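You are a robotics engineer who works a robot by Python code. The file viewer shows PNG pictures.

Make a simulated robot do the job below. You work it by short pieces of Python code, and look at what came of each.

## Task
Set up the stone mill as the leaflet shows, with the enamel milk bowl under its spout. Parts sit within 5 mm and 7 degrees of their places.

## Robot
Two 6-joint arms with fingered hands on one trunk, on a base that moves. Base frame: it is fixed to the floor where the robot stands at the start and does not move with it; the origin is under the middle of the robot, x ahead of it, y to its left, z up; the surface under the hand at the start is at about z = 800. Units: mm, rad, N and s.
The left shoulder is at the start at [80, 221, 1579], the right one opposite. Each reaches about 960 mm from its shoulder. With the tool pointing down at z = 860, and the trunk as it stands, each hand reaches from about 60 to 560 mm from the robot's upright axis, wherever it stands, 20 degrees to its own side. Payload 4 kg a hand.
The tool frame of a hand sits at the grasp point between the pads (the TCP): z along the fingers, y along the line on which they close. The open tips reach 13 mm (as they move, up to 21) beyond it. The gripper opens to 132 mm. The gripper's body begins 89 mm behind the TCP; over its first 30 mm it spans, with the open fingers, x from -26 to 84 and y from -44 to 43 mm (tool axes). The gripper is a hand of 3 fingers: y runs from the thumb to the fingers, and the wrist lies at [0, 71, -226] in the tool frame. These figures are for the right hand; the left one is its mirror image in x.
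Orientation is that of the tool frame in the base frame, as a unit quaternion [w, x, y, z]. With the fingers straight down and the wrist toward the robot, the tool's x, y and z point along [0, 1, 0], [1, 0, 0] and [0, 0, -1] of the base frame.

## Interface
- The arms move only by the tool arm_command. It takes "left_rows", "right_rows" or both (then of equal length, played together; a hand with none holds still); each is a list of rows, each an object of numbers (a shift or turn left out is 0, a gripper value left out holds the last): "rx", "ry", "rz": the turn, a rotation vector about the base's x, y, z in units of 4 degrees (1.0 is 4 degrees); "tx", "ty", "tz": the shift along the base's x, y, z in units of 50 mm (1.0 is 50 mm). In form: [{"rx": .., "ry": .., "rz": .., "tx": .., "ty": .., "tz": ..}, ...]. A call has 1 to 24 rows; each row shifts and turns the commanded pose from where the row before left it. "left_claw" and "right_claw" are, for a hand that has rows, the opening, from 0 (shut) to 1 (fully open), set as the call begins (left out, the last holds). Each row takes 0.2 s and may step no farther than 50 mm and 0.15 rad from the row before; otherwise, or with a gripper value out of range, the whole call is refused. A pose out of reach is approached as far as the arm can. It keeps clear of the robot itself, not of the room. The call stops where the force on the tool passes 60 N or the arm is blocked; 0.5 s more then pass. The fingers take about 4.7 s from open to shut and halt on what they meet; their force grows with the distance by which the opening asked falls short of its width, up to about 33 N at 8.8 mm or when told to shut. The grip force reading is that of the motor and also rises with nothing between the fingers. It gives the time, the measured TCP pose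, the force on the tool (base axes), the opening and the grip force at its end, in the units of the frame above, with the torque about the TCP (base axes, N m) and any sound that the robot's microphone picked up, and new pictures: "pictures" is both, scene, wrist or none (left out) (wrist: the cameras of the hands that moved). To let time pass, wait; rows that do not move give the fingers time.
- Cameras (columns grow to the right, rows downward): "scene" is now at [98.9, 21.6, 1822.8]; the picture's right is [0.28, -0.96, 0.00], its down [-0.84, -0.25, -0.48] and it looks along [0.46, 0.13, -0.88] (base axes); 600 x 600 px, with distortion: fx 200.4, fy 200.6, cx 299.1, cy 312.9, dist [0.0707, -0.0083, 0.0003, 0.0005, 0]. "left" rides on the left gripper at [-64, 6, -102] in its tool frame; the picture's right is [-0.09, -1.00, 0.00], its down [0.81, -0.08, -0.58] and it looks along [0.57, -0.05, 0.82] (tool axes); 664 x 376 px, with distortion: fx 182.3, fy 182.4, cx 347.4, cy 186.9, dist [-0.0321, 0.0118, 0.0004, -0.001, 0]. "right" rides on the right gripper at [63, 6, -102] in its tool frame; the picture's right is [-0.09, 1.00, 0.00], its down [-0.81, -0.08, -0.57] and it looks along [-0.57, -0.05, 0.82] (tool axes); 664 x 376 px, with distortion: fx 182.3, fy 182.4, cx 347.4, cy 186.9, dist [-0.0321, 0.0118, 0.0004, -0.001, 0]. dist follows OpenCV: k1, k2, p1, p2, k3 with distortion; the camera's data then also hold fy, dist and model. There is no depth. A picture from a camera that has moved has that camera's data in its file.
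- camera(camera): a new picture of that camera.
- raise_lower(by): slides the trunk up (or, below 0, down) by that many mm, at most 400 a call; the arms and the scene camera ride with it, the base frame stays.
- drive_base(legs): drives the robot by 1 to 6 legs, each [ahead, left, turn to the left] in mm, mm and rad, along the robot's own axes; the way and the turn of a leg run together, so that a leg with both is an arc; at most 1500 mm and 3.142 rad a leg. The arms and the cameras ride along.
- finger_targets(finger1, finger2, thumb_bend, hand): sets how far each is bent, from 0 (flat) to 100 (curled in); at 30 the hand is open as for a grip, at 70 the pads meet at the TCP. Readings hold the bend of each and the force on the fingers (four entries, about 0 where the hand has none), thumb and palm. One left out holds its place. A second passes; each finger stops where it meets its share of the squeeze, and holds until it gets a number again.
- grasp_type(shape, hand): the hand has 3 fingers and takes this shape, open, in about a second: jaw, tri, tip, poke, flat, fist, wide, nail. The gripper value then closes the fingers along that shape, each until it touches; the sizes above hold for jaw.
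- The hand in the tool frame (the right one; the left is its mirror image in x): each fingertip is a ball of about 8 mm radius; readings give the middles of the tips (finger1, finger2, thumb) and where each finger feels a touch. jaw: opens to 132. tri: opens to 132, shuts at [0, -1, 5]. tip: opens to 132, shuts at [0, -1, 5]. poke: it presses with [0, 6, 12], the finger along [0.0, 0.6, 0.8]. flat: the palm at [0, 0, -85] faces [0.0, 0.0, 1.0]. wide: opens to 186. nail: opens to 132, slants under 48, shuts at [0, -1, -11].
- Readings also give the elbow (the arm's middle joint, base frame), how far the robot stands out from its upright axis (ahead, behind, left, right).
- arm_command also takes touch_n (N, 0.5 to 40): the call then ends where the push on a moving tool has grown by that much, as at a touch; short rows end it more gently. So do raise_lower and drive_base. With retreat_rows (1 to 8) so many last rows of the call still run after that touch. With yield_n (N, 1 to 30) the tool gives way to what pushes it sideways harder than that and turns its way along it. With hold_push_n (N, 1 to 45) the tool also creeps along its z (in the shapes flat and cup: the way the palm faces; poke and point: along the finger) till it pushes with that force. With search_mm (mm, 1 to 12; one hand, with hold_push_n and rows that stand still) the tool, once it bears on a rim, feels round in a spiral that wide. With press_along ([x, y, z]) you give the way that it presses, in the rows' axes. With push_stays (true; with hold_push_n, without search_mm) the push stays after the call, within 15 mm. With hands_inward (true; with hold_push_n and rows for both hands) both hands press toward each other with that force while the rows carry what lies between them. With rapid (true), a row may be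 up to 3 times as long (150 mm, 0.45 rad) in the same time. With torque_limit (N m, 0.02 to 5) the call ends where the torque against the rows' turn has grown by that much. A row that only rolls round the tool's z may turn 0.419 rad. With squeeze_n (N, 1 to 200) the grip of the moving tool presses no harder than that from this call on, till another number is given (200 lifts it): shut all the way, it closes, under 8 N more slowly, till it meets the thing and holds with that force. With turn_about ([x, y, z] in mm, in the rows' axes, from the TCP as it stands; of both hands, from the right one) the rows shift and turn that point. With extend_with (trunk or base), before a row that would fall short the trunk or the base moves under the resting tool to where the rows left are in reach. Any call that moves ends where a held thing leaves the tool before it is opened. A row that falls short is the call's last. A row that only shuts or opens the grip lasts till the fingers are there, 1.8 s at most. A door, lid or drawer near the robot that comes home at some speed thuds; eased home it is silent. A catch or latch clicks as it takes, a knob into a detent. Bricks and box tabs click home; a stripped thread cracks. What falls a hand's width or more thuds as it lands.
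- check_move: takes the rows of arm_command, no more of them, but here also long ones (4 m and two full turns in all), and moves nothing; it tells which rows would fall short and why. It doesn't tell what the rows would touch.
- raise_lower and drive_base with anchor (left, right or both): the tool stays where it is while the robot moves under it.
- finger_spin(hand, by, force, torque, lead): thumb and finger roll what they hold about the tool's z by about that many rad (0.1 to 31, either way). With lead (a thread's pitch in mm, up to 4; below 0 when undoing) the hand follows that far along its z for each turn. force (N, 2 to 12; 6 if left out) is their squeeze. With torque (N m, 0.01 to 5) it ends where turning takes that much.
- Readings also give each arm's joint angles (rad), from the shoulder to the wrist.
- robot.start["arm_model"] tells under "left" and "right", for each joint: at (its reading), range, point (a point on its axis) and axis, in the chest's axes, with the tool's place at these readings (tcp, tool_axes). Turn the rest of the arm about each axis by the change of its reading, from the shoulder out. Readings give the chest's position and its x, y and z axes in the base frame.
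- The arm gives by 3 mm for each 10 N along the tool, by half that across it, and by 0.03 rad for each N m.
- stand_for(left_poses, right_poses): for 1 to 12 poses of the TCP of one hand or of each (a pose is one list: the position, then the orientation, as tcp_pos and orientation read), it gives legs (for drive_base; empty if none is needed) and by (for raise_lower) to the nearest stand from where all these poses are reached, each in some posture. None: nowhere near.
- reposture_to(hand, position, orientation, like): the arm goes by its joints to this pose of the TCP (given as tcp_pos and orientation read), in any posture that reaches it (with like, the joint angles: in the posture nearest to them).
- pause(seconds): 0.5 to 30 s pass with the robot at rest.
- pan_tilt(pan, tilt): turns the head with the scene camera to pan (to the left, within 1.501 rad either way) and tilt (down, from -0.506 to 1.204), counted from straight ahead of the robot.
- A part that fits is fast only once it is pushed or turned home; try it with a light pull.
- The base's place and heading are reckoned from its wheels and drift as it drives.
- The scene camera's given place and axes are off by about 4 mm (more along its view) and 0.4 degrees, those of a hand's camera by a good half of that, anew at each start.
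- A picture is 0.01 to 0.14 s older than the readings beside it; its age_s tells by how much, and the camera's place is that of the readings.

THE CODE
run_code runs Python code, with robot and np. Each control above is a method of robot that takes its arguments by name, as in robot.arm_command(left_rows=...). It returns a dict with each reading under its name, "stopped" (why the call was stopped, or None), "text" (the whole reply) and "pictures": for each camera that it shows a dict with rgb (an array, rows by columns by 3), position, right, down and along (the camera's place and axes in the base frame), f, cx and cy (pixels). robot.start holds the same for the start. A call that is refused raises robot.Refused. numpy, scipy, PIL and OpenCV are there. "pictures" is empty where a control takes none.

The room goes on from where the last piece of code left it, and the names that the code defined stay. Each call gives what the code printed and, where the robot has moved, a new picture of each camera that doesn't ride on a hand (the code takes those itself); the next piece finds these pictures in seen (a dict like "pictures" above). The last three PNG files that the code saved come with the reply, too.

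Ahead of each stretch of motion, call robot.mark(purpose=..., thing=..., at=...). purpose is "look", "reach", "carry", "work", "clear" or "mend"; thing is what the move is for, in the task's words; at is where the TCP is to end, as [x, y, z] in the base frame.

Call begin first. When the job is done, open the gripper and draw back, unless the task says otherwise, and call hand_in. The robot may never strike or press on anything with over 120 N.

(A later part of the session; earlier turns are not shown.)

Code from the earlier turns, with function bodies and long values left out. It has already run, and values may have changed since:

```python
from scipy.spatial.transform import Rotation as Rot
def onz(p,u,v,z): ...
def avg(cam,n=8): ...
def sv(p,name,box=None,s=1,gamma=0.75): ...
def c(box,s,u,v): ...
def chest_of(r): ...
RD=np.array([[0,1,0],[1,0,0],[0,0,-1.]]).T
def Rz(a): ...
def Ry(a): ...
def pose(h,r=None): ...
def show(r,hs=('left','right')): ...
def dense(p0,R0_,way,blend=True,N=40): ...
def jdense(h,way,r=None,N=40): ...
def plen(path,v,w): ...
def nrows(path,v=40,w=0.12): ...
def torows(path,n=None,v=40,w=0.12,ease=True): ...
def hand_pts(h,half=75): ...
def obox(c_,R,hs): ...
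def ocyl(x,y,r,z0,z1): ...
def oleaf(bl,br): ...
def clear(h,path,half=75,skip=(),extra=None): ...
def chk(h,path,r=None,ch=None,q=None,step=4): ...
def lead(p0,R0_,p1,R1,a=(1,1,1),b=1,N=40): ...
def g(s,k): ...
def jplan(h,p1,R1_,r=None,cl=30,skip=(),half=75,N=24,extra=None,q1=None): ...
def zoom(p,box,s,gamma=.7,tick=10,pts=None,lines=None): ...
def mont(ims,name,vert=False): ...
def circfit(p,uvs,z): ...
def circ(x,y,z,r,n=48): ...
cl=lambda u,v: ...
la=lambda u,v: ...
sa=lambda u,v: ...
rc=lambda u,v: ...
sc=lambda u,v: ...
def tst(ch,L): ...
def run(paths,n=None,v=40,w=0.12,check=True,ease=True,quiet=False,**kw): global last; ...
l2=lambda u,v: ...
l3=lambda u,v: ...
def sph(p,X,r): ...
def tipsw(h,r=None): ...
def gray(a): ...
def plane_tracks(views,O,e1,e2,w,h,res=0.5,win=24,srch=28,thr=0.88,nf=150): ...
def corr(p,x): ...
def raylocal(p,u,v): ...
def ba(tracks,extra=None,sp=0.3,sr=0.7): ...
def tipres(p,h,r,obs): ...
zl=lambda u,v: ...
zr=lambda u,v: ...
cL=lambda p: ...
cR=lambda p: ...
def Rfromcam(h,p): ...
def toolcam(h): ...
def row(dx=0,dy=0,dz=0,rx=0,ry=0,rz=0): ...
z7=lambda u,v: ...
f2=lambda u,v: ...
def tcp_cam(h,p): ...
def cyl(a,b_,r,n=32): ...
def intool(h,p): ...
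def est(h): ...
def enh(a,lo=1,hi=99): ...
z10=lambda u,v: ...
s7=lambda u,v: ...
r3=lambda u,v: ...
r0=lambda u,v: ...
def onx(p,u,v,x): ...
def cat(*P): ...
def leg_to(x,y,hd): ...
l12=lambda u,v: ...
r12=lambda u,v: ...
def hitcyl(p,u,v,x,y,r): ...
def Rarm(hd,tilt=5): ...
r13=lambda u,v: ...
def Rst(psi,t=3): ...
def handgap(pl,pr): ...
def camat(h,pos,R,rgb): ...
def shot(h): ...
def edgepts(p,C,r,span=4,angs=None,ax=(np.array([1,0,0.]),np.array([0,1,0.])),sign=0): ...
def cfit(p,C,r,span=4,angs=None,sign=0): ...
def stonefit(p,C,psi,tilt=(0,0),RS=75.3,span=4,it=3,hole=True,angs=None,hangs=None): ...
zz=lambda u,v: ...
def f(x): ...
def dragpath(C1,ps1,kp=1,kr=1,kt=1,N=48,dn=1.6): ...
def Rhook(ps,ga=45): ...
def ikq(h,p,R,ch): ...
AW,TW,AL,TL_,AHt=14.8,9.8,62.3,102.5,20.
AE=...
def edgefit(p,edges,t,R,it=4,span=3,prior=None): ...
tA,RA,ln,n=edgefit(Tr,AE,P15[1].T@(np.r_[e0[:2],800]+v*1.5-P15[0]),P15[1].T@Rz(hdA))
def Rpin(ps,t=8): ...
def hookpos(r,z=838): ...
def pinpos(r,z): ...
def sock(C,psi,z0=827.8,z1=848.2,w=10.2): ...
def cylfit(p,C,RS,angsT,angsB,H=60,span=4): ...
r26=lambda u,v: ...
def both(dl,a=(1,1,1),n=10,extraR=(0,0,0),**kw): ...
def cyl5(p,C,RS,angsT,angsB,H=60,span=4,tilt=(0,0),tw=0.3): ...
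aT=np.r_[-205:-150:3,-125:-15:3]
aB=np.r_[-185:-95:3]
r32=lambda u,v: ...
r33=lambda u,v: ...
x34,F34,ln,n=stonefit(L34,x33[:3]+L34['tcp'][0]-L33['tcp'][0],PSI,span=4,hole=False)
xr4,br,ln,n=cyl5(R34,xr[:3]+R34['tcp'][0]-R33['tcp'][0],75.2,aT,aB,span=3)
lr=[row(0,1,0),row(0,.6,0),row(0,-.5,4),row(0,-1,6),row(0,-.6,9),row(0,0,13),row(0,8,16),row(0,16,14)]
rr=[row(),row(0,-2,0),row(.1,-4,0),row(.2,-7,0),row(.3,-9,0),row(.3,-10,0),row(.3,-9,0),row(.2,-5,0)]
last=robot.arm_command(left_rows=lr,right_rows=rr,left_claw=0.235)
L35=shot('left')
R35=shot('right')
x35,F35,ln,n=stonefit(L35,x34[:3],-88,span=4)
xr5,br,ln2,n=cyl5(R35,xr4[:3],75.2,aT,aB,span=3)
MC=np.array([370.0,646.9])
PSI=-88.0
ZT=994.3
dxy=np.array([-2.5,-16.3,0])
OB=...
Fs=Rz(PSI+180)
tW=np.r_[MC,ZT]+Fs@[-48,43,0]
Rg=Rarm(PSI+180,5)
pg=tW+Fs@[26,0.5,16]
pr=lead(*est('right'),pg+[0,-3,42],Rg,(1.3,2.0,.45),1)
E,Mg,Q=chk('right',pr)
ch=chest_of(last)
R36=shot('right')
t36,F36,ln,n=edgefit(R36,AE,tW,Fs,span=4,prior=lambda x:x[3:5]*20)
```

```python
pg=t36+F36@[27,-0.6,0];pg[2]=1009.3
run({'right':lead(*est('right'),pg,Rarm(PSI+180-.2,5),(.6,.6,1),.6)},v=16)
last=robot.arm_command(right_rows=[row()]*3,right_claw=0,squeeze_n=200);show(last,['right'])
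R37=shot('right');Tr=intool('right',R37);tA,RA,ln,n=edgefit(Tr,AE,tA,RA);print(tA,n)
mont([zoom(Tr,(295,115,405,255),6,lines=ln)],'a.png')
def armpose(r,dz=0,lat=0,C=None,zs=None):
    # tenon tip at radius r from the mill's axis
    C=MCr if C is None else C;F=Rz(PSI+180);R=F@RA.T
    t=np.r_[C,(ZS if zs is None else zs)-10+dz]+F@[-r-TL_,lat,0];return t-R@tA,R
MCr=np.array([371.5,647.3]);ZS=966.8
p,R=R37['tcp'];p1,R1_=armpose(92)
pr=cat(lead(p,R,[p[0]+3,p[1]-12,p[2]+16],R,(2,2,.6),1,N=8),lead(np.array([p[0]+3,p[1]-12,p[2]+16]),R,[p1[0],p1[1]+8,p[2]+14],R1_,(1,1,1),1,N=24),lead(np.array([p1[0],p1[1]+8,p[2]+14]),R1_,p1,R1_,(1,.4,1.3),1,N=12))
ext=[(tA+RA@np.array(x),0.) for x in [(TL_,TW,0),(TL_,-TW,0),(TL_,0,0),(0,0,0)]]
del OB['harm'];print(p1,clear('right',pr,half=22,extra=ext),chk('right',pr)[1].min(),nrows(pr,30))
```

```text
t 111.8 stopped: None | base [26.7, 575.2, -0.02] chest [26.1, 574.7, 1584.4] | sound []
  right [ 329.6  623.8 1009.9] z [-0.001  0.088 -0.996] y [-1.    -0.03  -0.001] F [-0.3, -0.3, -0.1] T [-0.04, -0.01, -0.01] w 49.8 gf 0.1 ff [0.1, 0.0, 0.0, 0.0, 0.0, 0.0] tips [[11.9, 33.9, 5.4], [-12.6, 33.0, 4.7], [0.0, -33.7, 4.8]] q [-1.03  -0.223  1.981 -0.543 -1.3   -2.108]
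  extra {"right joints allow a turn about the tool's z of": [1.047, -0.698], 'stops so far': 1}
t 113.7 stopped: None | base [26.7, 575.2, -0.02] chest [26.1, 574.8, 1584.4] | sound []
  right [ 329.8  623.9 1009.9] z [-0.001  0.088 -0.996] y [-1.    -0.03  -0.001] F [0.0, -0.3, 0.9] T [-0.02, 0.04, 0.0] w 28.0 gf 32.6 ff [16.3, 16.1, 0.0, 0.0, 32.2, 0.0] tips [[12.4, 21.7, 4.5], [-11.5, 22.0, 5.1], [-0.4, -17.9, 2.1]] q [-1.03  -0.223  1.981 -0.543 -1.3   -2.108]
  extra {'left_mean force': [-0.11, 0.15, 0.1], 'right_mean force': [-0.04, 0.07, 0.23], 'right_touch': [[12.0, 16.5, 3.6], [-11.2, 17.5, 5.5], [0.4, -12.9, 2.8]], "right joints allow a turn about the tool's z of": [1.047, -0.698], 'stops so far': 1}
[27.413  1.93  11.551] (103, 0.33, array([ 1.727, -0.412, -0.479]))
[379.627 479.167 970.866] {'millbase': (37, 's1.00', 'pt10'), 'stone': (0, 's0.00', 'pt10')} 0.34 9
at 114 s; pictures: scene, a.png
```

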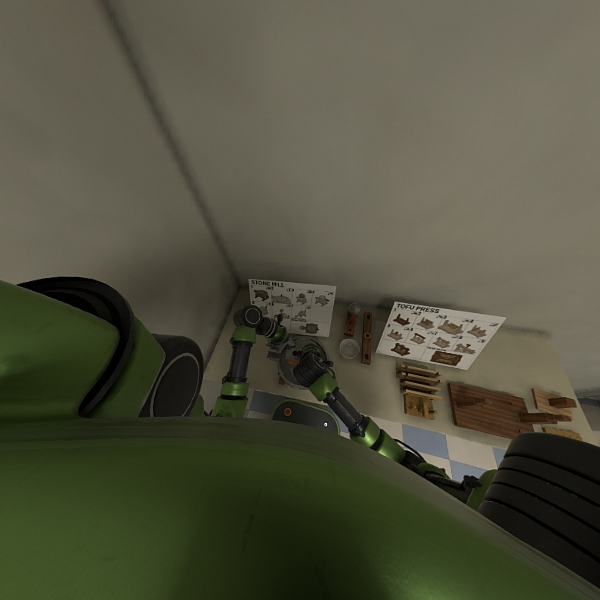

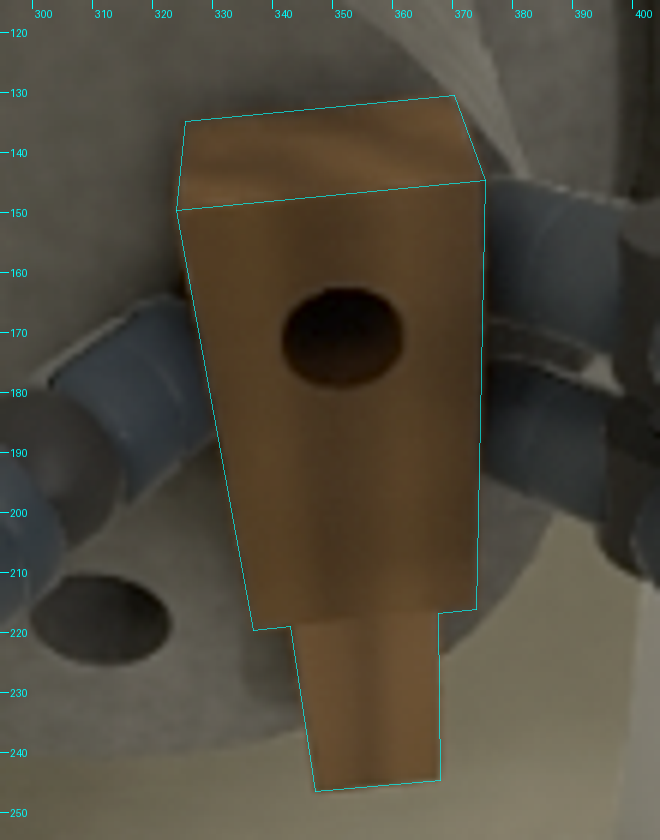

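```python
def bez(p0,R0_,c1,c2,p1,R1_,b=1,N=48):
    S=np.linspace(0,1,N+1);rv=Rot.from_matrix(R1_@R0_.T).as_rotvec();p0=np.array(p0,float);p1=np.array(p1,float);c1=p0+c1;c2=p1+c2
    return [(1-s)**3*p0+3*s*(1-s)**2*c1+3*s*s*(1-s)*c2+s**3*p1 for s in S],[Rot.from_rotvec(rv*g(s,b)).as_matrix()@R0_ for s in S]
pr=bez(p,R,[0,0,45],[0,-22,90],p1,R1_)
print(clear('right',(pr[0][6:],pr[1][6:]),half=22,extra=ext))
robot.mark(purpose='carry',thing='handle arm of the stone mill',at=[float(x) for x in np.round(armpose(35)[0])])
run({'right':pr},v=24)
R38=shot('right');L38=shot('left');Tr=intool('right',R38);tA,RA,ln,n=edgefit(Tr,AE,tA,RA);print(tA,n)
p,R=R38['tcp'];lw=[[p+R@x for x in l] for l in ln]
xr8,br,ln2,n=cyl5(R38,[*MCr,993.4],75.2,np.r_[-150:-30:3,40:140:3],np.r_[-145:-108:2,-68:-30:2],span=3);print(xr8,n)
print('tip centre',p+R@(tA+RA@[TL_,0,10]),'axes',Rot.from_matrix(Rz(PSI+180).T@R@RA).as_rotvec()*57.3)
mont([zoom(R38,(290,200,420,330),6,tick=20),zoom(R38,(290,200,420,330),4.5,lines=lw+ln2+[sock(xr8,-88,xr8[2]-37,xr8[2]-16.2,10.4)],tick=20)],'a.png');sv(L38,'l.png',None,2)
```

```text
{'millbase': (37, 's1.00', 'pt10'), 'stone': (11, 's0.76', 'pt12')}
t 116.9 stopped: None | base [26.7, 575.2, -0.02] chest [26.1, 574.4, 1584.4] | sound []
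  right [379.4 479.3 972.3] z [-0.04   0.088 -0.995] y [-0.998 -0.045  0.036] F [-0.2, 1.3, -0.2] T [0.0, -0.01, -0.01] w 28.0 gf 32.9 ff [15.9, 15.7, 0.0, 0.0, 31.8, 0.1] tips [[12.4, 21.7, 4.5], [-11.5, 22.0, 5.1], [-0.4, -17.9, 2.1]] q [-0.473 -0.374  1.993 -0.216 -0.984 -2.642]
  extra {'right_touch': [[12.1, 16.6, 4.5], [-10.4, 16.7, 3.5], [0.4, -12.5, 2.7]], "right joints allow a turn about the tool's z of": [1.571, -0.175], 'stops so far': 1}
[27.443  1.354 11.547] (106, 0.21, array([ 1.076,  0.092, -0.25 ]))
[370.618 650.281 993.215   0.063  -0.248] (76, 56)
tip centre [374.707 555.418 967.036] axes [-1.086  0.38   0.294]
at 117 s; pictures: scene, a.png, l.png
```

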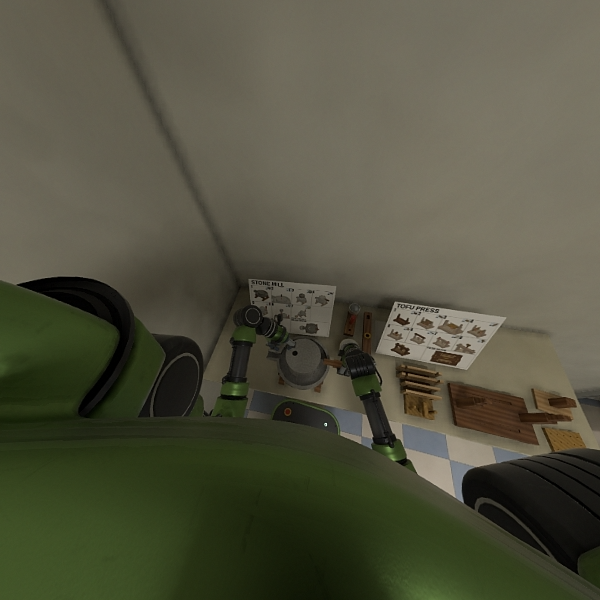

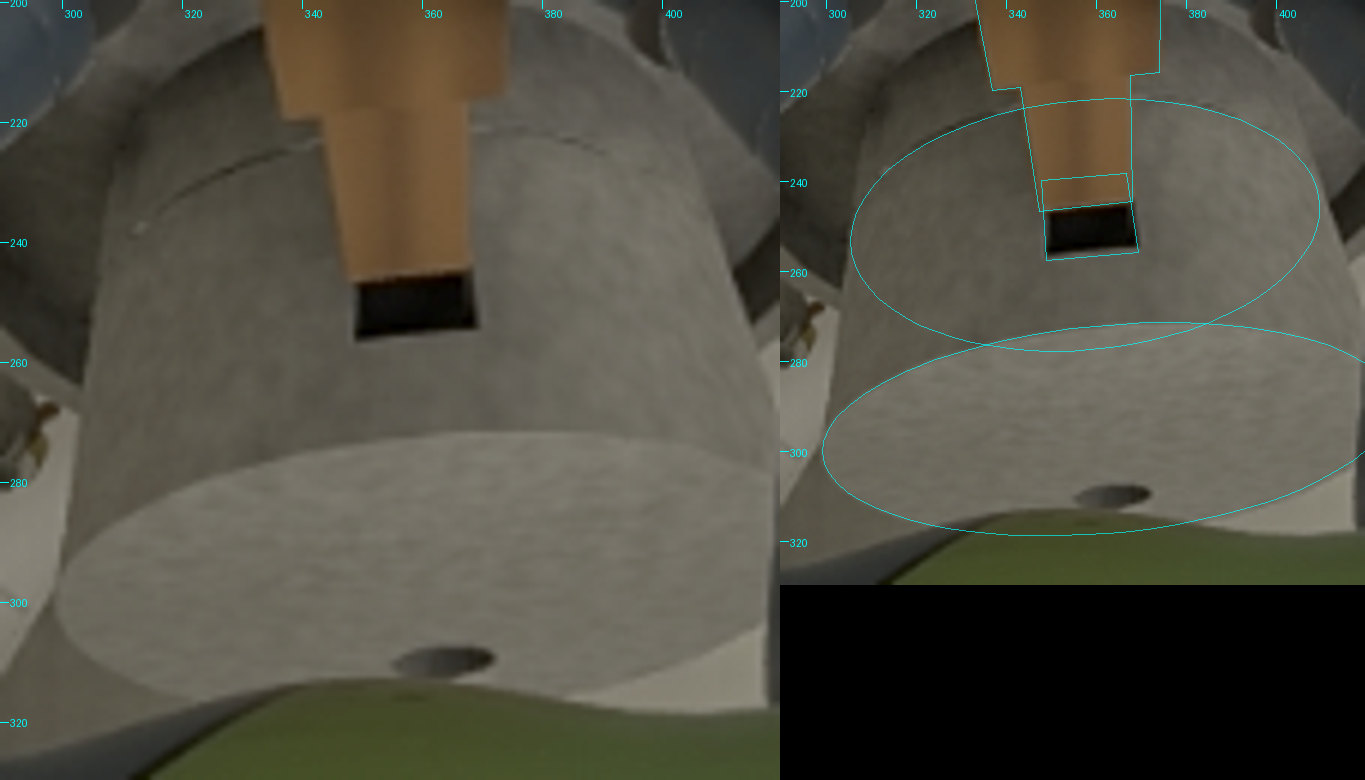

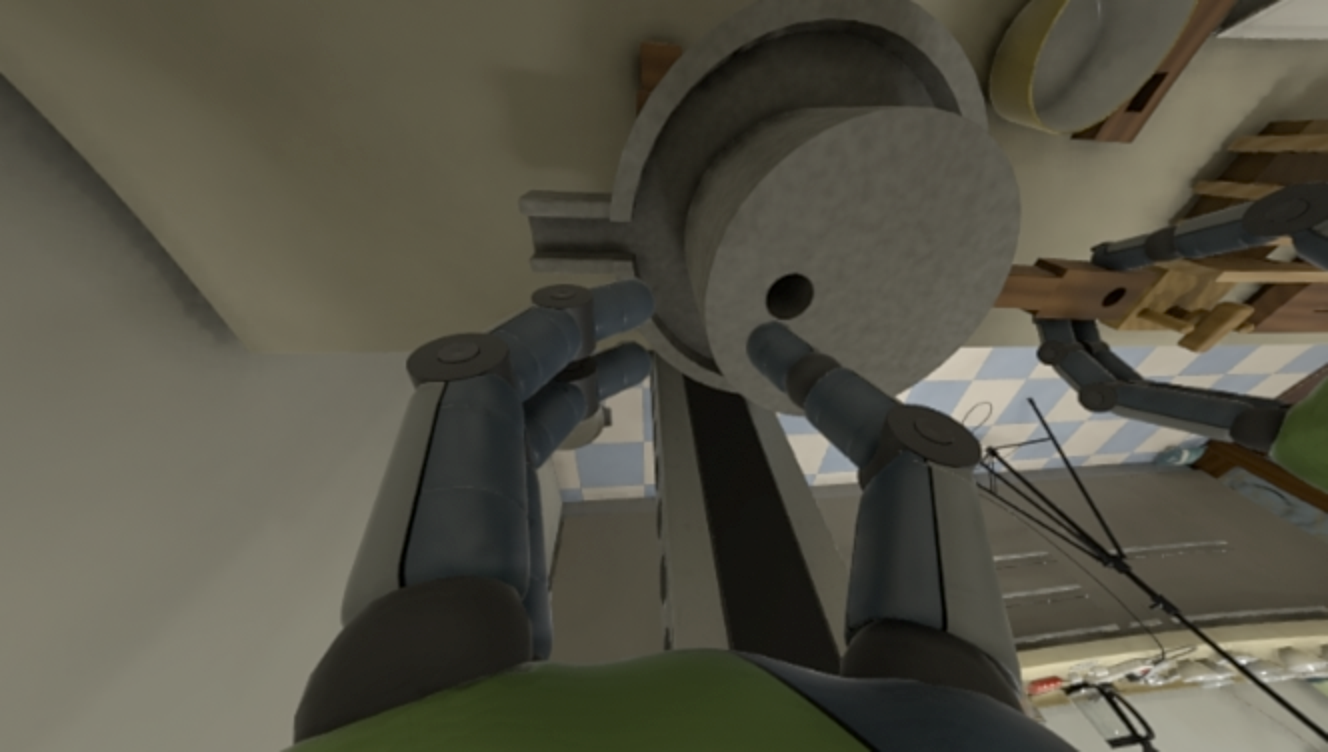

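```python
r38=lambda u,v:c((290,200),6,u,v)
for C in [(370.6,650.3),(370.8,648.5),(370.9,647.3)]:
    print([hitcyl(R38,*r38(*x),*C,75.2) for x in [(355,341.5),(480,329)]])
print('feed',onz(R38,*r38(444,661),993.3))
MCr=np.array([370.8,648.3]);ZS=966.7
p1,R1_=armpose(78.5)
run({'right':lead(*R38['tcp'],p1,R1_,(.6,1,.6),.6)},n=3)
R39=shot('right');p,R=R39['tcp'];lw=[[p+R@x for x in l] for l in ln]
print('tip centre',p+R@(tA+RA@[TL_,0,10]),'axes',Rot.from_matrix(Rz(PSI+180).T@R@RA).as_rotvec()*57.3)
xr9,br,ln2,n=cyl5(R39,[*MCr,993.4],75.2,np.r_[-150:-30:3,40:140:3],np.r_[-145:-108:2,-68:-30:2],span=3);print(xr9,n)
mont([zoom(R39,(335,225,380,265),15),zoom(R39,(335,225,380,265),15,lines=lw+[sock(MCr,-88,ZS-10.4,ZS+10.4,10.4)])],'a.png')
```

```text
[(array([383.582, 576.229, 975.996]), np.float64(-80.05941323050199)), (array([362.315, 575.558, 975.678]), np.float64(-96.3253677907863))]
[(array([383.566, 574.392, 977.015]), np.float64(-80.22590036369127)), (array([362.522, 573.757, 976.683]), np.float64(-96.31960383518525))]
[(array([383.556, 573.173, 977.69 ]), np.float64(-80.31104293113208)), (array([362.661, 572.553, 977.356]), np.float64(-96.28988035403474))]
feed [368.661 686.743 993.3  ]
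t 117.9 stopped: None | base [26.7, 575.2, -0.02] chest [26.2, 574.5, 1584.4] | sound []
  right [378.6 494.8 970.4] z [-0.054  0.096 -0.994] y [-0.998 -0.045  0.05 ] F [-0.4, 0.0, -0.9] T [-0.03, -0.03, 0.0] w 28.0 gf 33.4 ff [16.0, 15.7, 0.0, 0.0, 31.8, 0.0] tips [[12.4, 21.7, 4.5], [-11.5, 22.0, 5.1], [-0.4, -17.9, 2.1]] q [-0.518 -0.353  1.976 -0.232 -1.007 -2.594]
  extra {'right_touch': [[12.3, 17.2, 4.6], [-10.7, 16.7, 3.2], [-0.5, -12.9, 2.7]], "right joints allow a turn about the tool's z of": [1.571, -0.175], 'stops so far': 1}
tip centre [373.87  570.268 965.668] axes [-0.253 -0.074  0.239]
[371.067 649.141 993.309   0.231  -0.071] (87, 61)
at 118 s; pictures: scene, a.png
```

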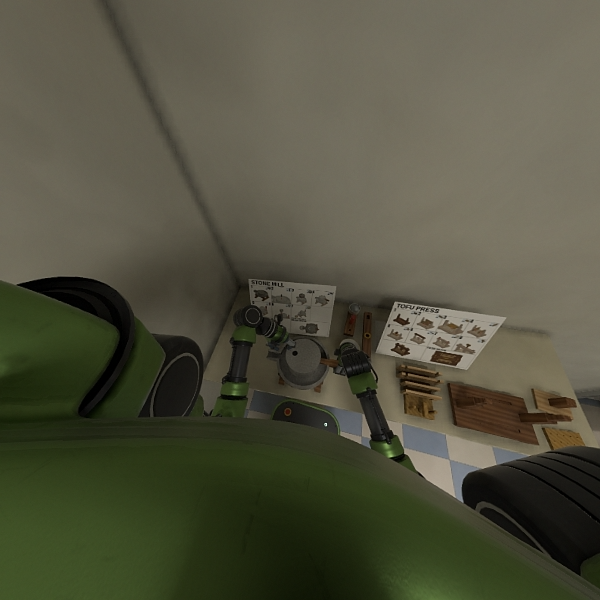

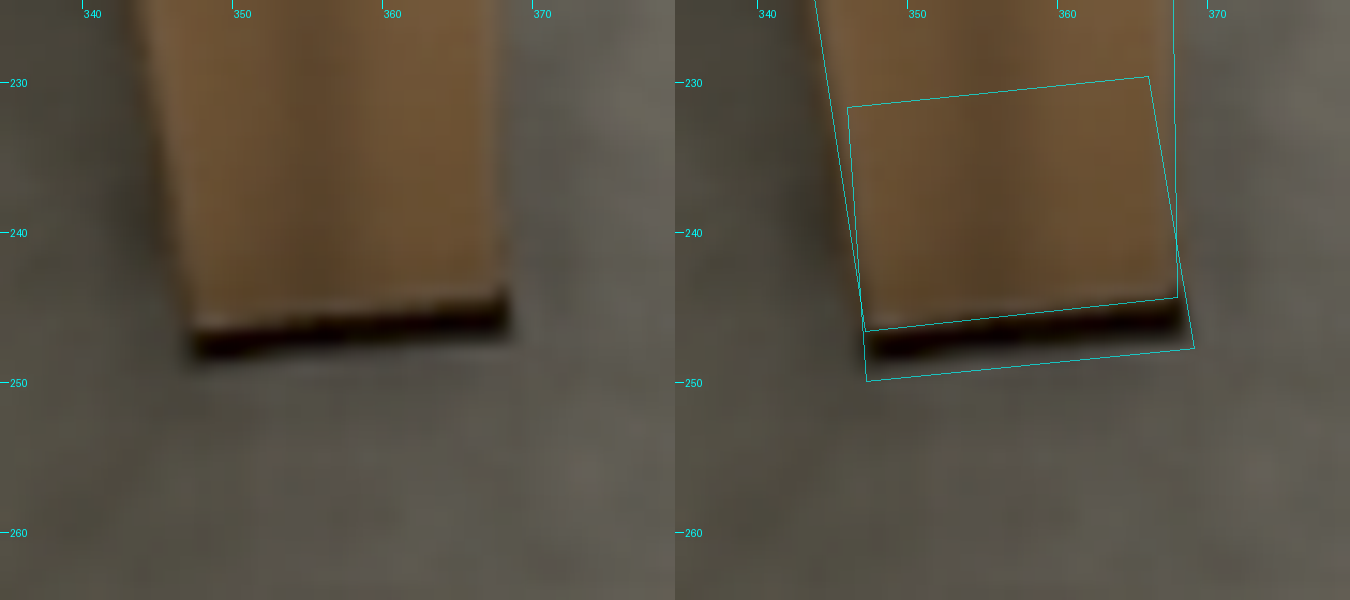

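```python
u=Rz(PSI+180)[:,0]
rows=[row(*(u*2+[0,0,.2])),row(*(u*2)),row(*(u*2.5))]+[row(*(u*4.5))]*7+[row(*(u*3)),row(*(u*2.5)),row(*(u*2))]
last=robot.arm_command(right_rows=rows,touch_n=7);show(last,['right'])
R40=shot('right');L40=shot('left');Tr=intool('right',R40);tA2,RA2,ln,n=edgefit(Tr,AE[:6],tA,RA);print(tA2,n)
p,R=R40['tcp'];print('tip centre',p+R@(tA+RA@[TL_,0,10]))
mont([zoom(R40,(300,120,410,270),6),zoom(L40,(450,100,570,190),6)],'a.png')
```

```text
t 121.1 stopped: stopped in row 13 (right hand): the force on the tool changed by as much as was asked; the commanded pose now lies on the row's line, as far along as the tool got | base [26.7, 575.2, -0.02] chest [26.0, 574.8, 1584.4] | sound []
  right [375.3 534.2 970.4] z [-0.054  0.096 -0.994] y [-0.998 -0.044  0.05 ] F [1.0, -2.7, 0.8] T [0.02, -0.08, -0.04] w 27.5 gf 32.9 ff [15.5, 16.0, 0.0, 0.0, 31.8, 0.1] tips [[12.2, 21.1, 4.6], [-12.1, 21.4, 3.8], [0.5, -19.5, 3.0]] q [-0.653 -0.3    1.939 -0.318 -1.058 -2.445]
  extra {'right_touch': [[12.7, 16.3, 4.9], [-11.0, 15.4, 4.1], [-0.2, -13.2, 3.3]], "right joints allow a turn about the tool's z of": [1.396, -0.349], 'stops so far': 1, 'stopped in row 13 (right hand)': "the force on the tool changed by as much as was asked; the commanded pose now lies on the row's line, as far along as the tool got"}
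[27.465  1.038 11.761] (68, 0.3, array([-1.194, -0.649, -0.01 ]))
tip centre [371.324 610.655 966.4  ]
at 121 s; pictures: scene, a.png
```

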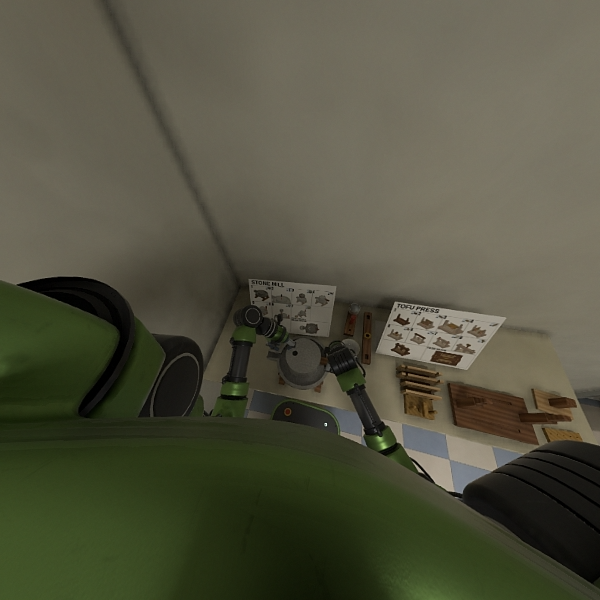

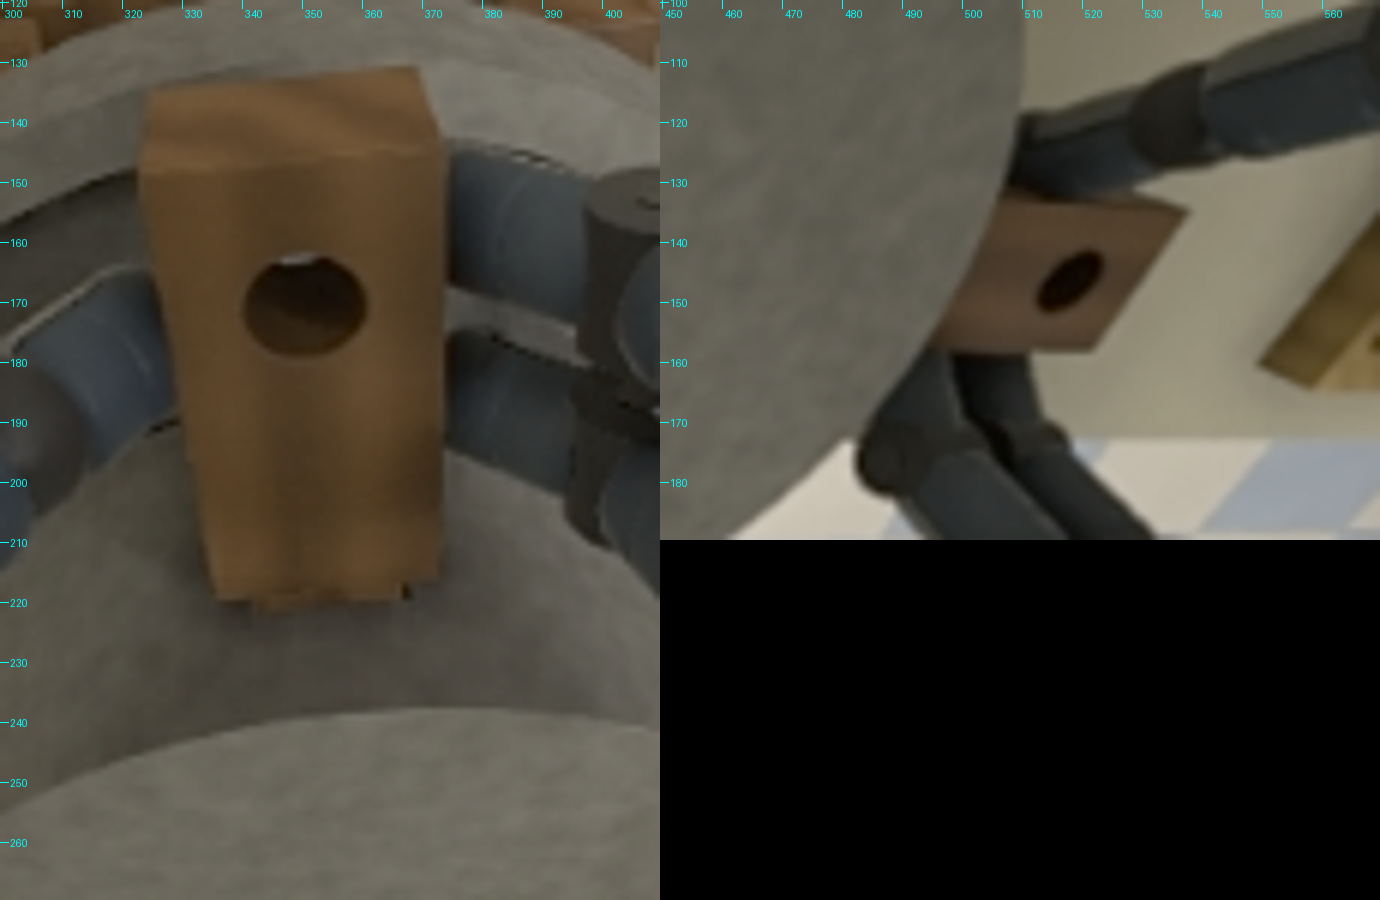

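```python
robot.mark(purpose='work',thing='handle arm of the stone mill',at=[375,537,970])
last=robot.arm_command(right_rows=[row(*(u*1.2+[.2,0,.1]))]*2+[row(*(u*1.2))]*3,touch_n=18);show(last,['right']);print([l for l in last['text'].split('\n') if 'sound' in l or 'click' in l or 'hear' in l])
R41=shot('right');L41=shot('left');Tr=intool('right',R41);tA2,RA2,ln,n=edgefit(Tr,AE[:6],tA,RA);print(tA2,n)
p,R=R41['tcp'];print('tip centre',p+R@(tA+RA@[TL_,0,10]))
for L_ in [L38,L40,L41]:
    q=dict(L35);q['rgb']=L_['rgb'];print(stonefit(q,x35[:3],-88,span=3)[0],cfit(q,[370,646,920],108,3,np.r_[-40:85:2])[0])
mont([zoom(R40,(320,190,390,245),9),zoom(R41,(320,190,390,245),9)],'a.png')
```

```text
t 122.5 stopped: None | base [26.7, 575.1, -0.022] chest [25.8, 571.2, 1583.8] | sound []
  right [376.6 535.5 971.3] z [-0.058  0.095 -0.994] y [-0.998 -0.045  0.054] F [0.4, -11.5, 3.0] T [-0.01, -0.07, 0.03] w 27.5 gf 33.2 ff [15.7, 16.2, 0.1, 0.0, 31.9, 0.0] tips [[12.2, 21.1, 4.6], [-12.1, 21.4, 3.8], [0.5, -19.5, 3.0]] q [-0.661 -0.293  1.934 -0.319 -1.066 -2.44 ]
  extra {'right_touch': [[11.9, 15.4, 4.1], [-11.5, 15.7, 3.7], [-0.3, -14.3, 3.2]], "right joints allow a turn about the tool's z of": [1.396, -0.349], 'stops so far': 1}
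[]
[27.831  1.004 11.737] (69, 0.22, array([-1.074, -0.431, -0.132]))
tip centre [372.221 611.856 967.059]
[369.681 646.041 996.118   0.088  -0.318 -88.088] [370.743 646.895 108.451]
[369.675 645.652 996.086   0.024  -0.372 -88.129] [370.854 646.547 108.409]
[369.641 648.376 996.074   0.023  -0.286 -88.189] [371.376 648.385 107.895]
at 123 s; pictures: scene, a.png
```

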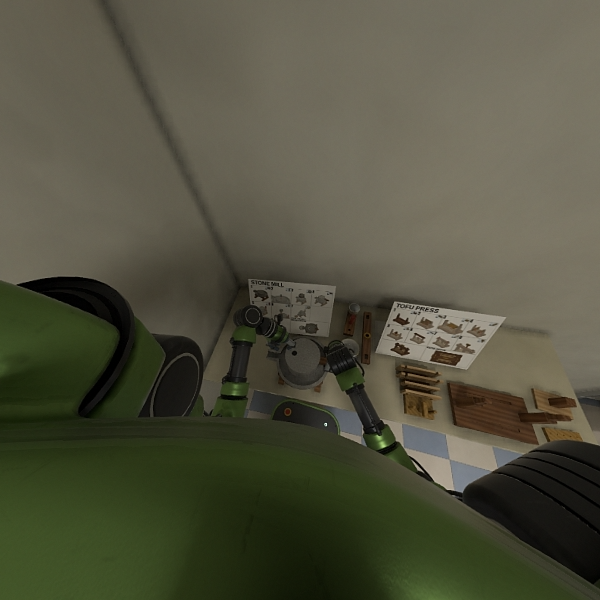

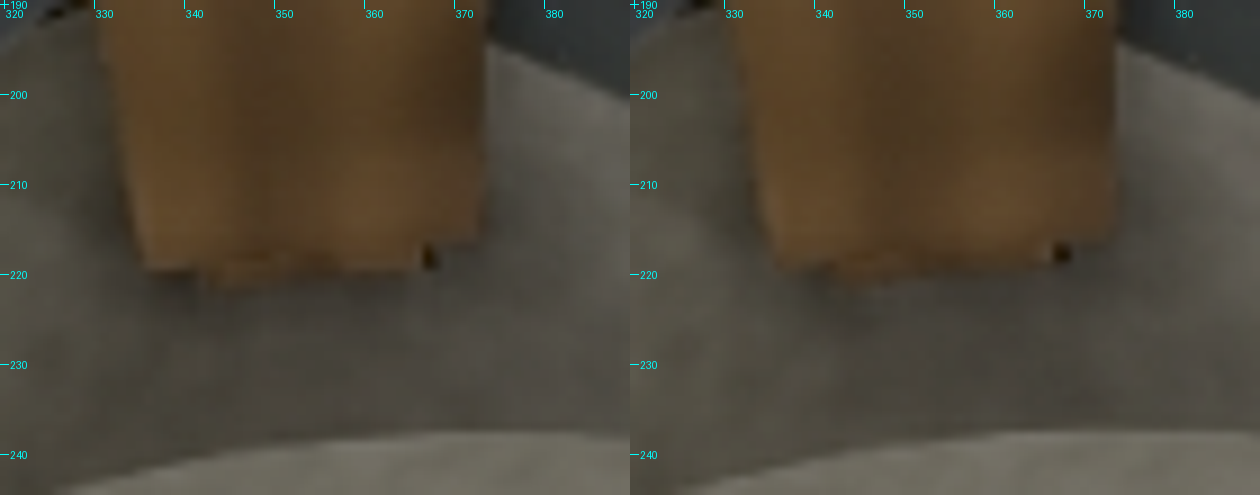

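```python
last=robot.arm_command(right_rows=[row(*(u*1.4+[0,0,.3]))]*3,touch_n=10);show(last,['right']);print([l for l in last['text'].split('\n') if 'sound' in l or 'click' in l or 'hear' in l])
R42=shot('right');L42=shot('left');Tr=intool('right',R42);tA2,RA2,ln,n=edgefit(Tr,AE[:6],tA,RA);print(tA2,n)
p,R=R42['tcp'];print('tip centre',p+R@(tA+RA@[TL_,0,10]))
mont([zoom(R41,(320,190,390,245),9),zoom(R42,(320,190,390,245),9)],'a.png')
```

```text
t 123.3 stopped: None | base [26.7, 575.1, -0.022] chest [27.0, 569.9, 1581.5] | sound []
  right [376.6 535.9 971.6] z [-0.061  0.092 -0.994] y [-0.997 -0.045  0.057] F [1.1, -18.0, 1.5] T [-0.06, -0.07, 0.03] w 27.5 gf 32.9 ff [15.7, 16.1, 0.1, 0.0, 32.1, 0.1] tips [[12.2, 21.4, 3.9], [-12.1, 21.4, 3.8], [0.5, -19.5, 3.0]] q [-0.667 -0.29   1.932 -0.325 -1.075 -2.436]
  extra {'right_touch': [[12.5, 16.0, 4.2], [-10.8, 16.2, 4.1], [0.4, -13.9, 3.4]], "right joints allow a turn about the tool's z of": [1.396, -0.349], 'stops so far': 1}
[]
[28.135  1.072 11.484] (70, 0.27, array([-1.185, -0.44 , -0.006]))
tip centre [371.771 612.637 966.659]
at 123 s; pictures: scene, a.png
```

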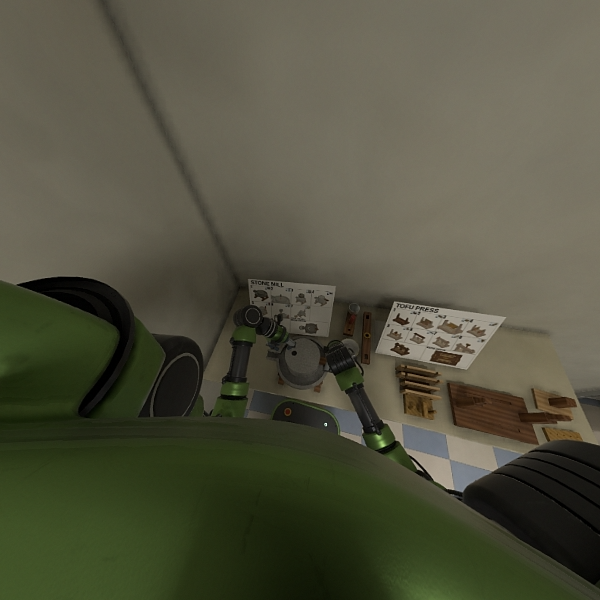

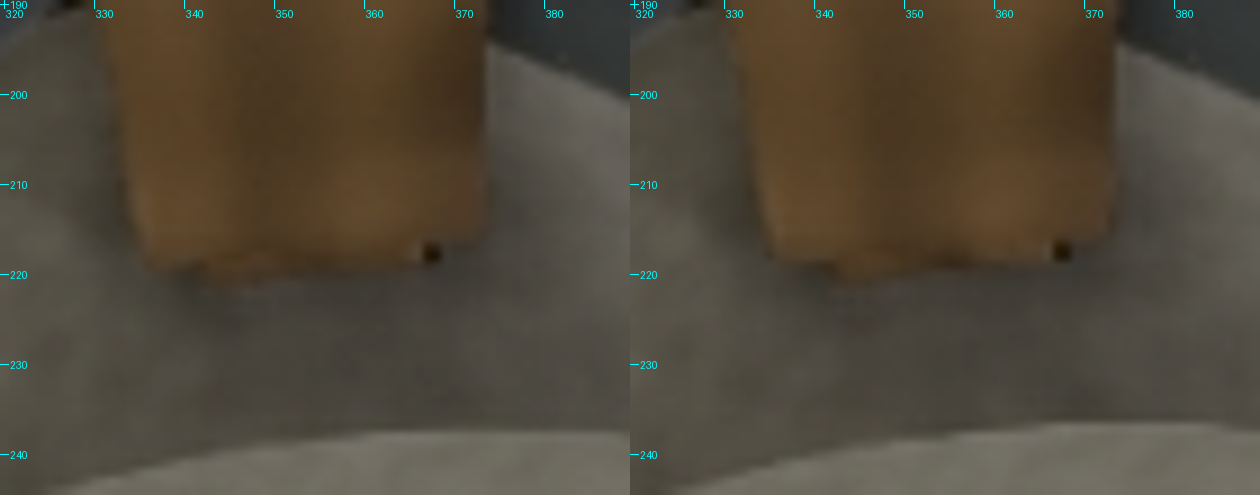

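```python
last=robot.arm_command(right_rows=[row(*(-u*d)) for d in [3.5,3.5,2.5,2.2]]+[row(),row(),row()]);show(last,['right'])
R43=shot('right');Tr=intool('right',R43);tA2,RA2,ln,n=edgefit(Tr,AE[:6],tA,RA);print(tA2,n)
p,R=R43['tcp'];print('tip centre',p+R@(tA+RA@[TL_,0,10]))
mont([zoom(R42,(320,190,390,245),9),zoom(R43,(320,190,390,245),9)],'a.png')
```

```text
t 124.8 stopped: None | base [26.7, 575.3, -0.02] chest [26.1, 574.4, 1582.7] | sound []
  right [375.7 533.  971.8] z [-0.059  0.1   -0.993] y [-0.998 -0.045  0.054] F [0.3, 0.0, -0.6] T [-0.05, -0.01, -0.02] w 27.9 gf 32.7 ff [16.6, 15.7, 0.1, 0.1, 32.2, 0.0] tips [[12.0, 22.4, 5.1], [-11.2, 22.0, 5.2], [0.5, -19.5, 3.0]] q [-0.644 -0.302  1.943 -0.304 -1.058 -2.457]
  extra {'left_mean force': [0.16, -0.18, 0.0], 'right_mean force': [0.28, 0.31, -0.78], 'right_touch': [[11.9, 16.3, 3.6], [-11.6, 16.7, 3.7], [-0.3, -13.0, 3.4]], "right joints allow a turn about the tool's z of": [1.396, -0.349], 'stops so far': 1}
[27.564  1.457 11.319] (69, 0.37, array([-0.567,  0.756, -0.163]))
tip centre [371.448 609.215 967.657]
at 125 s; pictures: scene, a.png
```

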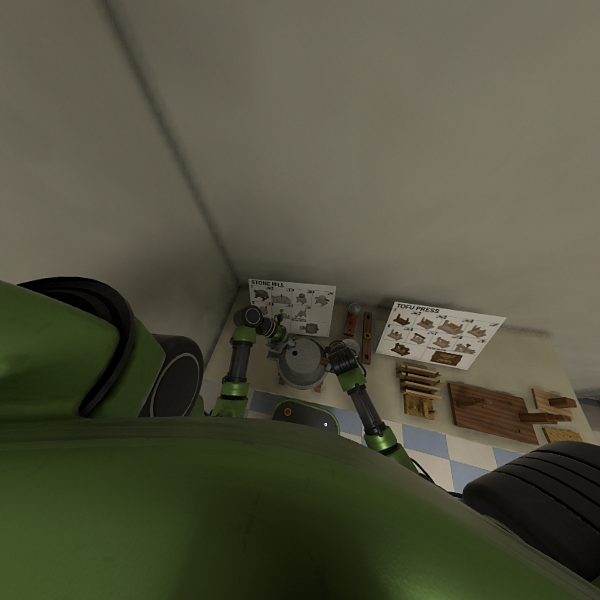

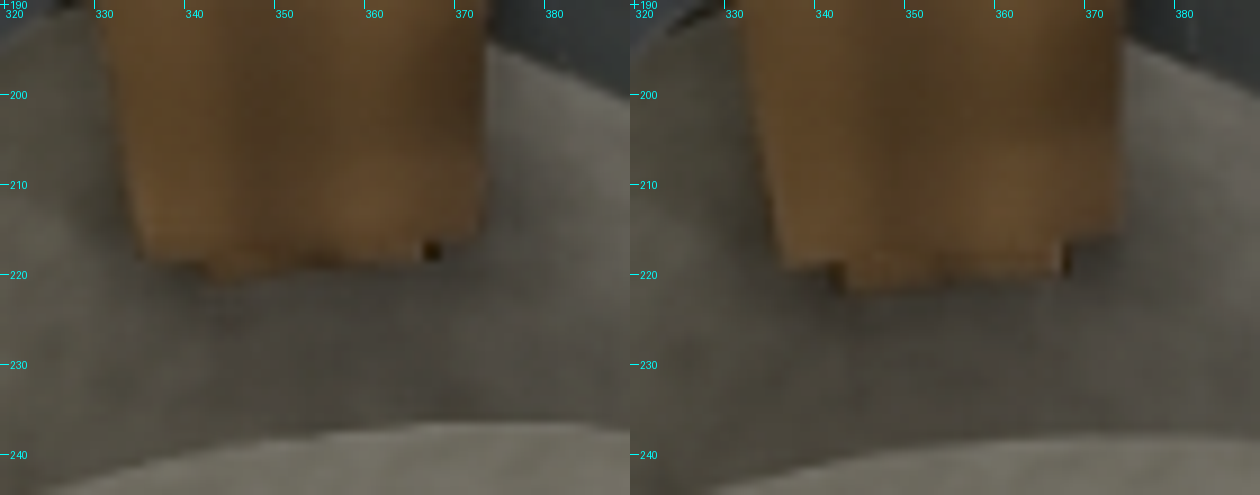

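```python
last=robot.arm_command(right_rows=[row(*(u*1.8+[0,0,-.5])),row(*(u*1.6))]);show(last,['right'])
R44=shot('right')
robot.mark(purpose='clear',thing='handle arm of the stone mill',at=[378,528,1020])
last=robot.arm_command(right_rows=[row(),row(0,-1,0),row(0,-1,4),row(.5,-2,12),row(1,-3,18),row(1,-2,14)],right_claw=0.34);show(last,['right'])
R45=shot('right');L45=shot('left')
t45,F45,ln,n=edgefit(R45,AE[:6],np.r_[MCr,956.5]+Rz(92)@[-139.5,0,0],Rz(92),span=3,prior=lambda x:x[3:5]*1);print(t45,n)
print('hole',cfit(R45,t45+F45@[17.5,0,20],6.5,2,sign=1),t45+F45@[17.5,0,20])
x45,F_,ln2,n=stonefit(L45,x35[:3],-88,span=3);print(x45,cfit(L45,t45+F45@[17.5,0,21],6.5,3,sign=1))
mont([zoom(R45,(290,95,400,250),5.5,lines=ln),zoom(L45,(240,20,560,220),2.4,tick=40)],'a.png')
```

```text
t 125.5 stopped: None | base [26.7, 575.1, -0.02] chest [26.0, 574.2, 1582.7] | sound []
  right [378.2 535.3 970.1] z [-0.057  0.099 -0.993] y [-0.998 -0.045  0.053] F [-1.2, -2.6, 0.2] T [-0.02, 0.01, 0.02] w 28.0 gf 33.1 ff [16.5, 16.4, 0.1, 0.1, 32.2, 0.1] tips [[12.0, 22.4, 5.1], [-11.2, 22.0, 5.2], [0.0, -17.8, 1.7]] q [-0.649 -0.297  1.936 -0.309 -1.059 -2.45 ]
  extra {'right_touch': [[11.6, 16.5, 4.8], [-11.9, 16.5, 4.0], [0.3, -13.3, 2.2]], "right joints allow a turn about the tool's z of": [1.396, -0.349], 'stops so far': 1}
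t 128.1 stopped: None | base [26.7, 575.2, -0.02] chest [26.1, 574.4, 1582.7] | sound []
  right [ 379.5  527.6 1019.1] z [-0.057  0.099 -0.993] y [-0.998 -0.045  0.053] F [-0.8, 0.5, 0.7] T [0.02, 0.02, 0.03] w 44.7 gf 0.1 ff [0.0, 0.1, 0.1, 0.0, 0.0, 0.1] tips [[12.0, 29.2, 5.8], [-12.4, 29.8, 4.9], [0.1, -30.4, 3.6]] q [-0.621 -0.302  2.08  -0.271 -1.183 -2.525]
  extra {"right joints allow a turn about the tool's z of": [1.222, -0.349], 'stops so far': 1}
[376.525 508.88  956.654] (69, 0.29, array([-0.112, -0.174,  0.254]))
hole (array([375.593, 525.843,   6.4  ]), 57, 56) [375.776 526.405 976.618]
[369.536 647.288 995.784   0.064  -0.458 -88.272] (array([374.694, 525.751,   6.279]), 72, 72)
at 128 s; pictures: scene, a.png
```

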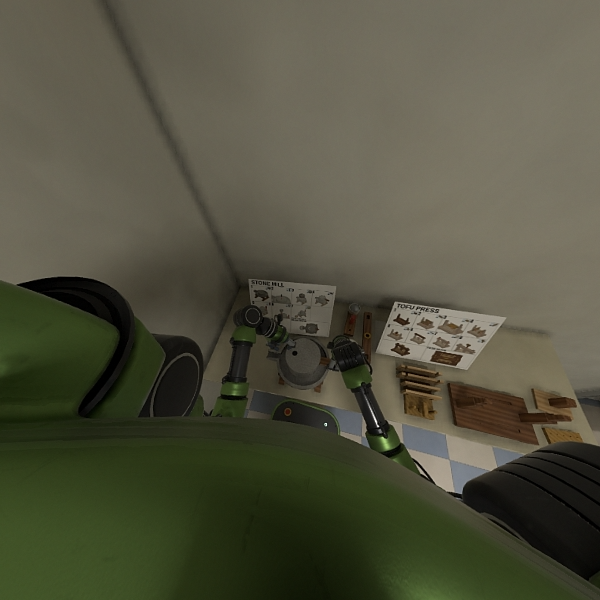

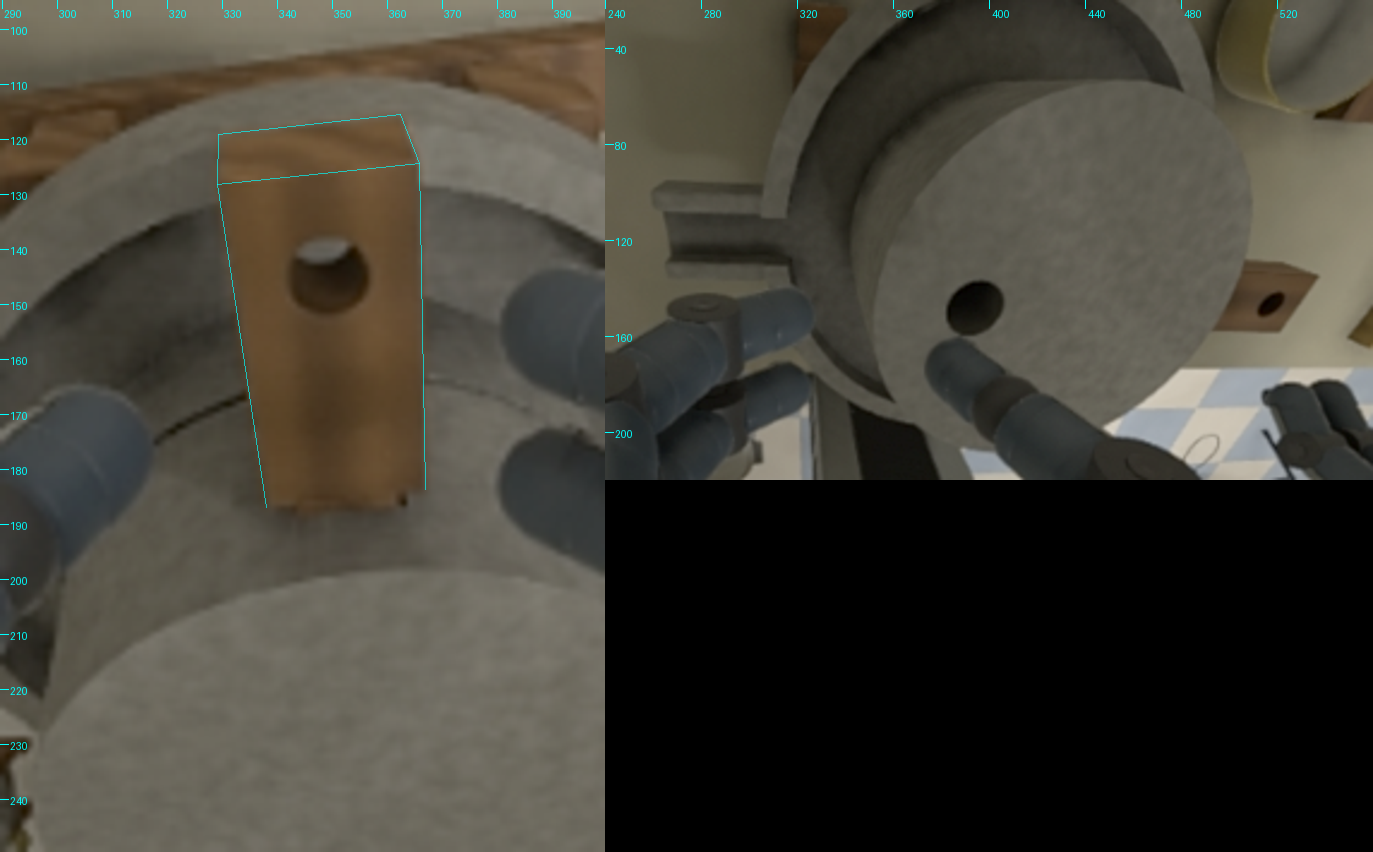

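```python
S45=avg('scene');zoom(S45,(320,295,385,365),12).save('a.png')
OB['handle']=obox([375,541,967],np.eye(3),[17,33,11])
ch=chest_of(last)
def Rlean(yaw,tilt,az=15): return Rz(az)@Ry(-tilt)@Rz(yaw-az)@RD
for dz in [0,-40,-80]:
 for yaw in [150,165,180]:
  for t in [0,5,10]:
    print(dz,yaw,t,tst((ch[0]+[0,0,dz],ch[1]),[('peg','right',[668,450,884],Rlean(yaw,t)),('pegup','right',[668,450,950],Rlean(yaw,t)),('pegP','right',[375,526,1085],Rlean(yaw,t)),('hop','right',[737,449,868],Rlean(yaw,t)),('hopup','right',[737,449,950],Rlean(yaw,t)),('hopP','right',[369,683,1100],Rlean(yaw,t))]))
```

```text
0 150 0 peg:0.27 pegup:0.30 pegP:0.28 hop:X45 hopup:X1 hopP:0.11
0 150 5 peg:0.41 pegup:0.33 pegP:0.35 hop:X36 hopup:0.29 hopP:0.16
0 150 10 peg:0.50 pegup:0.84 pegP:0.36 hop:X27 hopup:0.43 hopP:0.20
0 165 0 peg:0.38 pegup:0.53 pegP:0.37 hop:X38 hopup:0.22 hopP:0.26
0 165 5 peg:0.31 pegup:0.57 pegP:0.35 hop:X29 hopup:0.39 hopP:0.31
0 165 10 peg:0.56 pegup:0.62 pegP:0.33 hop:X22 hopup:0.50 hopP:0.36
0 180 0 peg:0.23 pegup:0.14 pegP:0.34 hop:X35 hopup:0.16 hopP:0.40
0 180 5 peg:0.26 pegup:0.16 pegP:0.31 hop:X26 hopup:0.16 hopP:0.46
0 180 10 peg:0.30 pegup:0.18 pegP:0.30 hop:X19 hopup:0.18 hopP:0.52
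-40 150 0 peg:0.34 pegup:0.78 pegP:0.19 hop:X23 hopup:0.40 hopP:0.03
-40 150 5 peg:0.66 pegup:0.82 pegP:0.25 hop:X12 hopup:0.32 hopP:0.08
-40 150 10 peg:0.41 pegup:0.87 pegP:0.27 hop:X2 hopup:0.64 hopP:0.12
-40 165 0 peg:0.58 pegup:0.47 pegP:0.28 hop:X15 hopup:0.50 hopP:0.17
-40 165 5 peg:0.63 pegup:0.50 pegP:0.26 hop:X5 hopup:0.53 hopP:0.23
-40 165 10 peg:0.25 pegup:0.54 pegP:0.23 hop:0.14 hopup:0.57 hopP:0.28
-40 180 0 peg:0.17 pegup:0.11 pegP:0.25 hop:X11 hopup:0.11 hopP:0.31
-40 180 5 peg:0.18 pegup:0.13 pegP:0.22 hop:X1 hopup:0.12 hopP:0.37
-40 180 10 peg:0.21 pegup:0.14 pegP:0.20 hop:0.21 hopup:0.13 hopP:0.43
-80 150 0 peg:0.75 pegup:0.71 pegP:0.09 hop:X2 hopup:0.60 hopP:X13
-80 150 5 peg:0.31 pegup:0.75 pegP:0.15 hop:0.27 hopup:0.71 hopP:0.00
-80 150 10 peg:0.89 pegup:0.80 pegP:0.19 hop:0.42 hopup:0.79 hopP:0.05
-80 165 0 peg:0.50 pegup:0.42 pegP:0.21 hop:0.20 hopup:0.44 hopP:0.09
-80 165 5 peg:0.54 pegup:0.45 pegP:0.18 hop:0.38 hopup:0.46 hopP:0.14
-80 165 10 peg:0.59 pegup:0.49 pegP:0.15 hop:0.26 hopup:0.50 hopP:0.20
-80 180 0 peg:0.13 pegup:0.09 pegP:0.17 hop:0.16 hopup:0.08 hopP:0.21
-80 180 5 peg:0.14 pegup:0.10 pegP:0.14 hop:0.17 hopup:0.09 hopP:0.27
-80 180 10 peg:0.16 pegup:0.12 pegP:0.12 hop:0.18 hopup:0.10 hopP:0.34
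at 128 s; pictures: a.png
```

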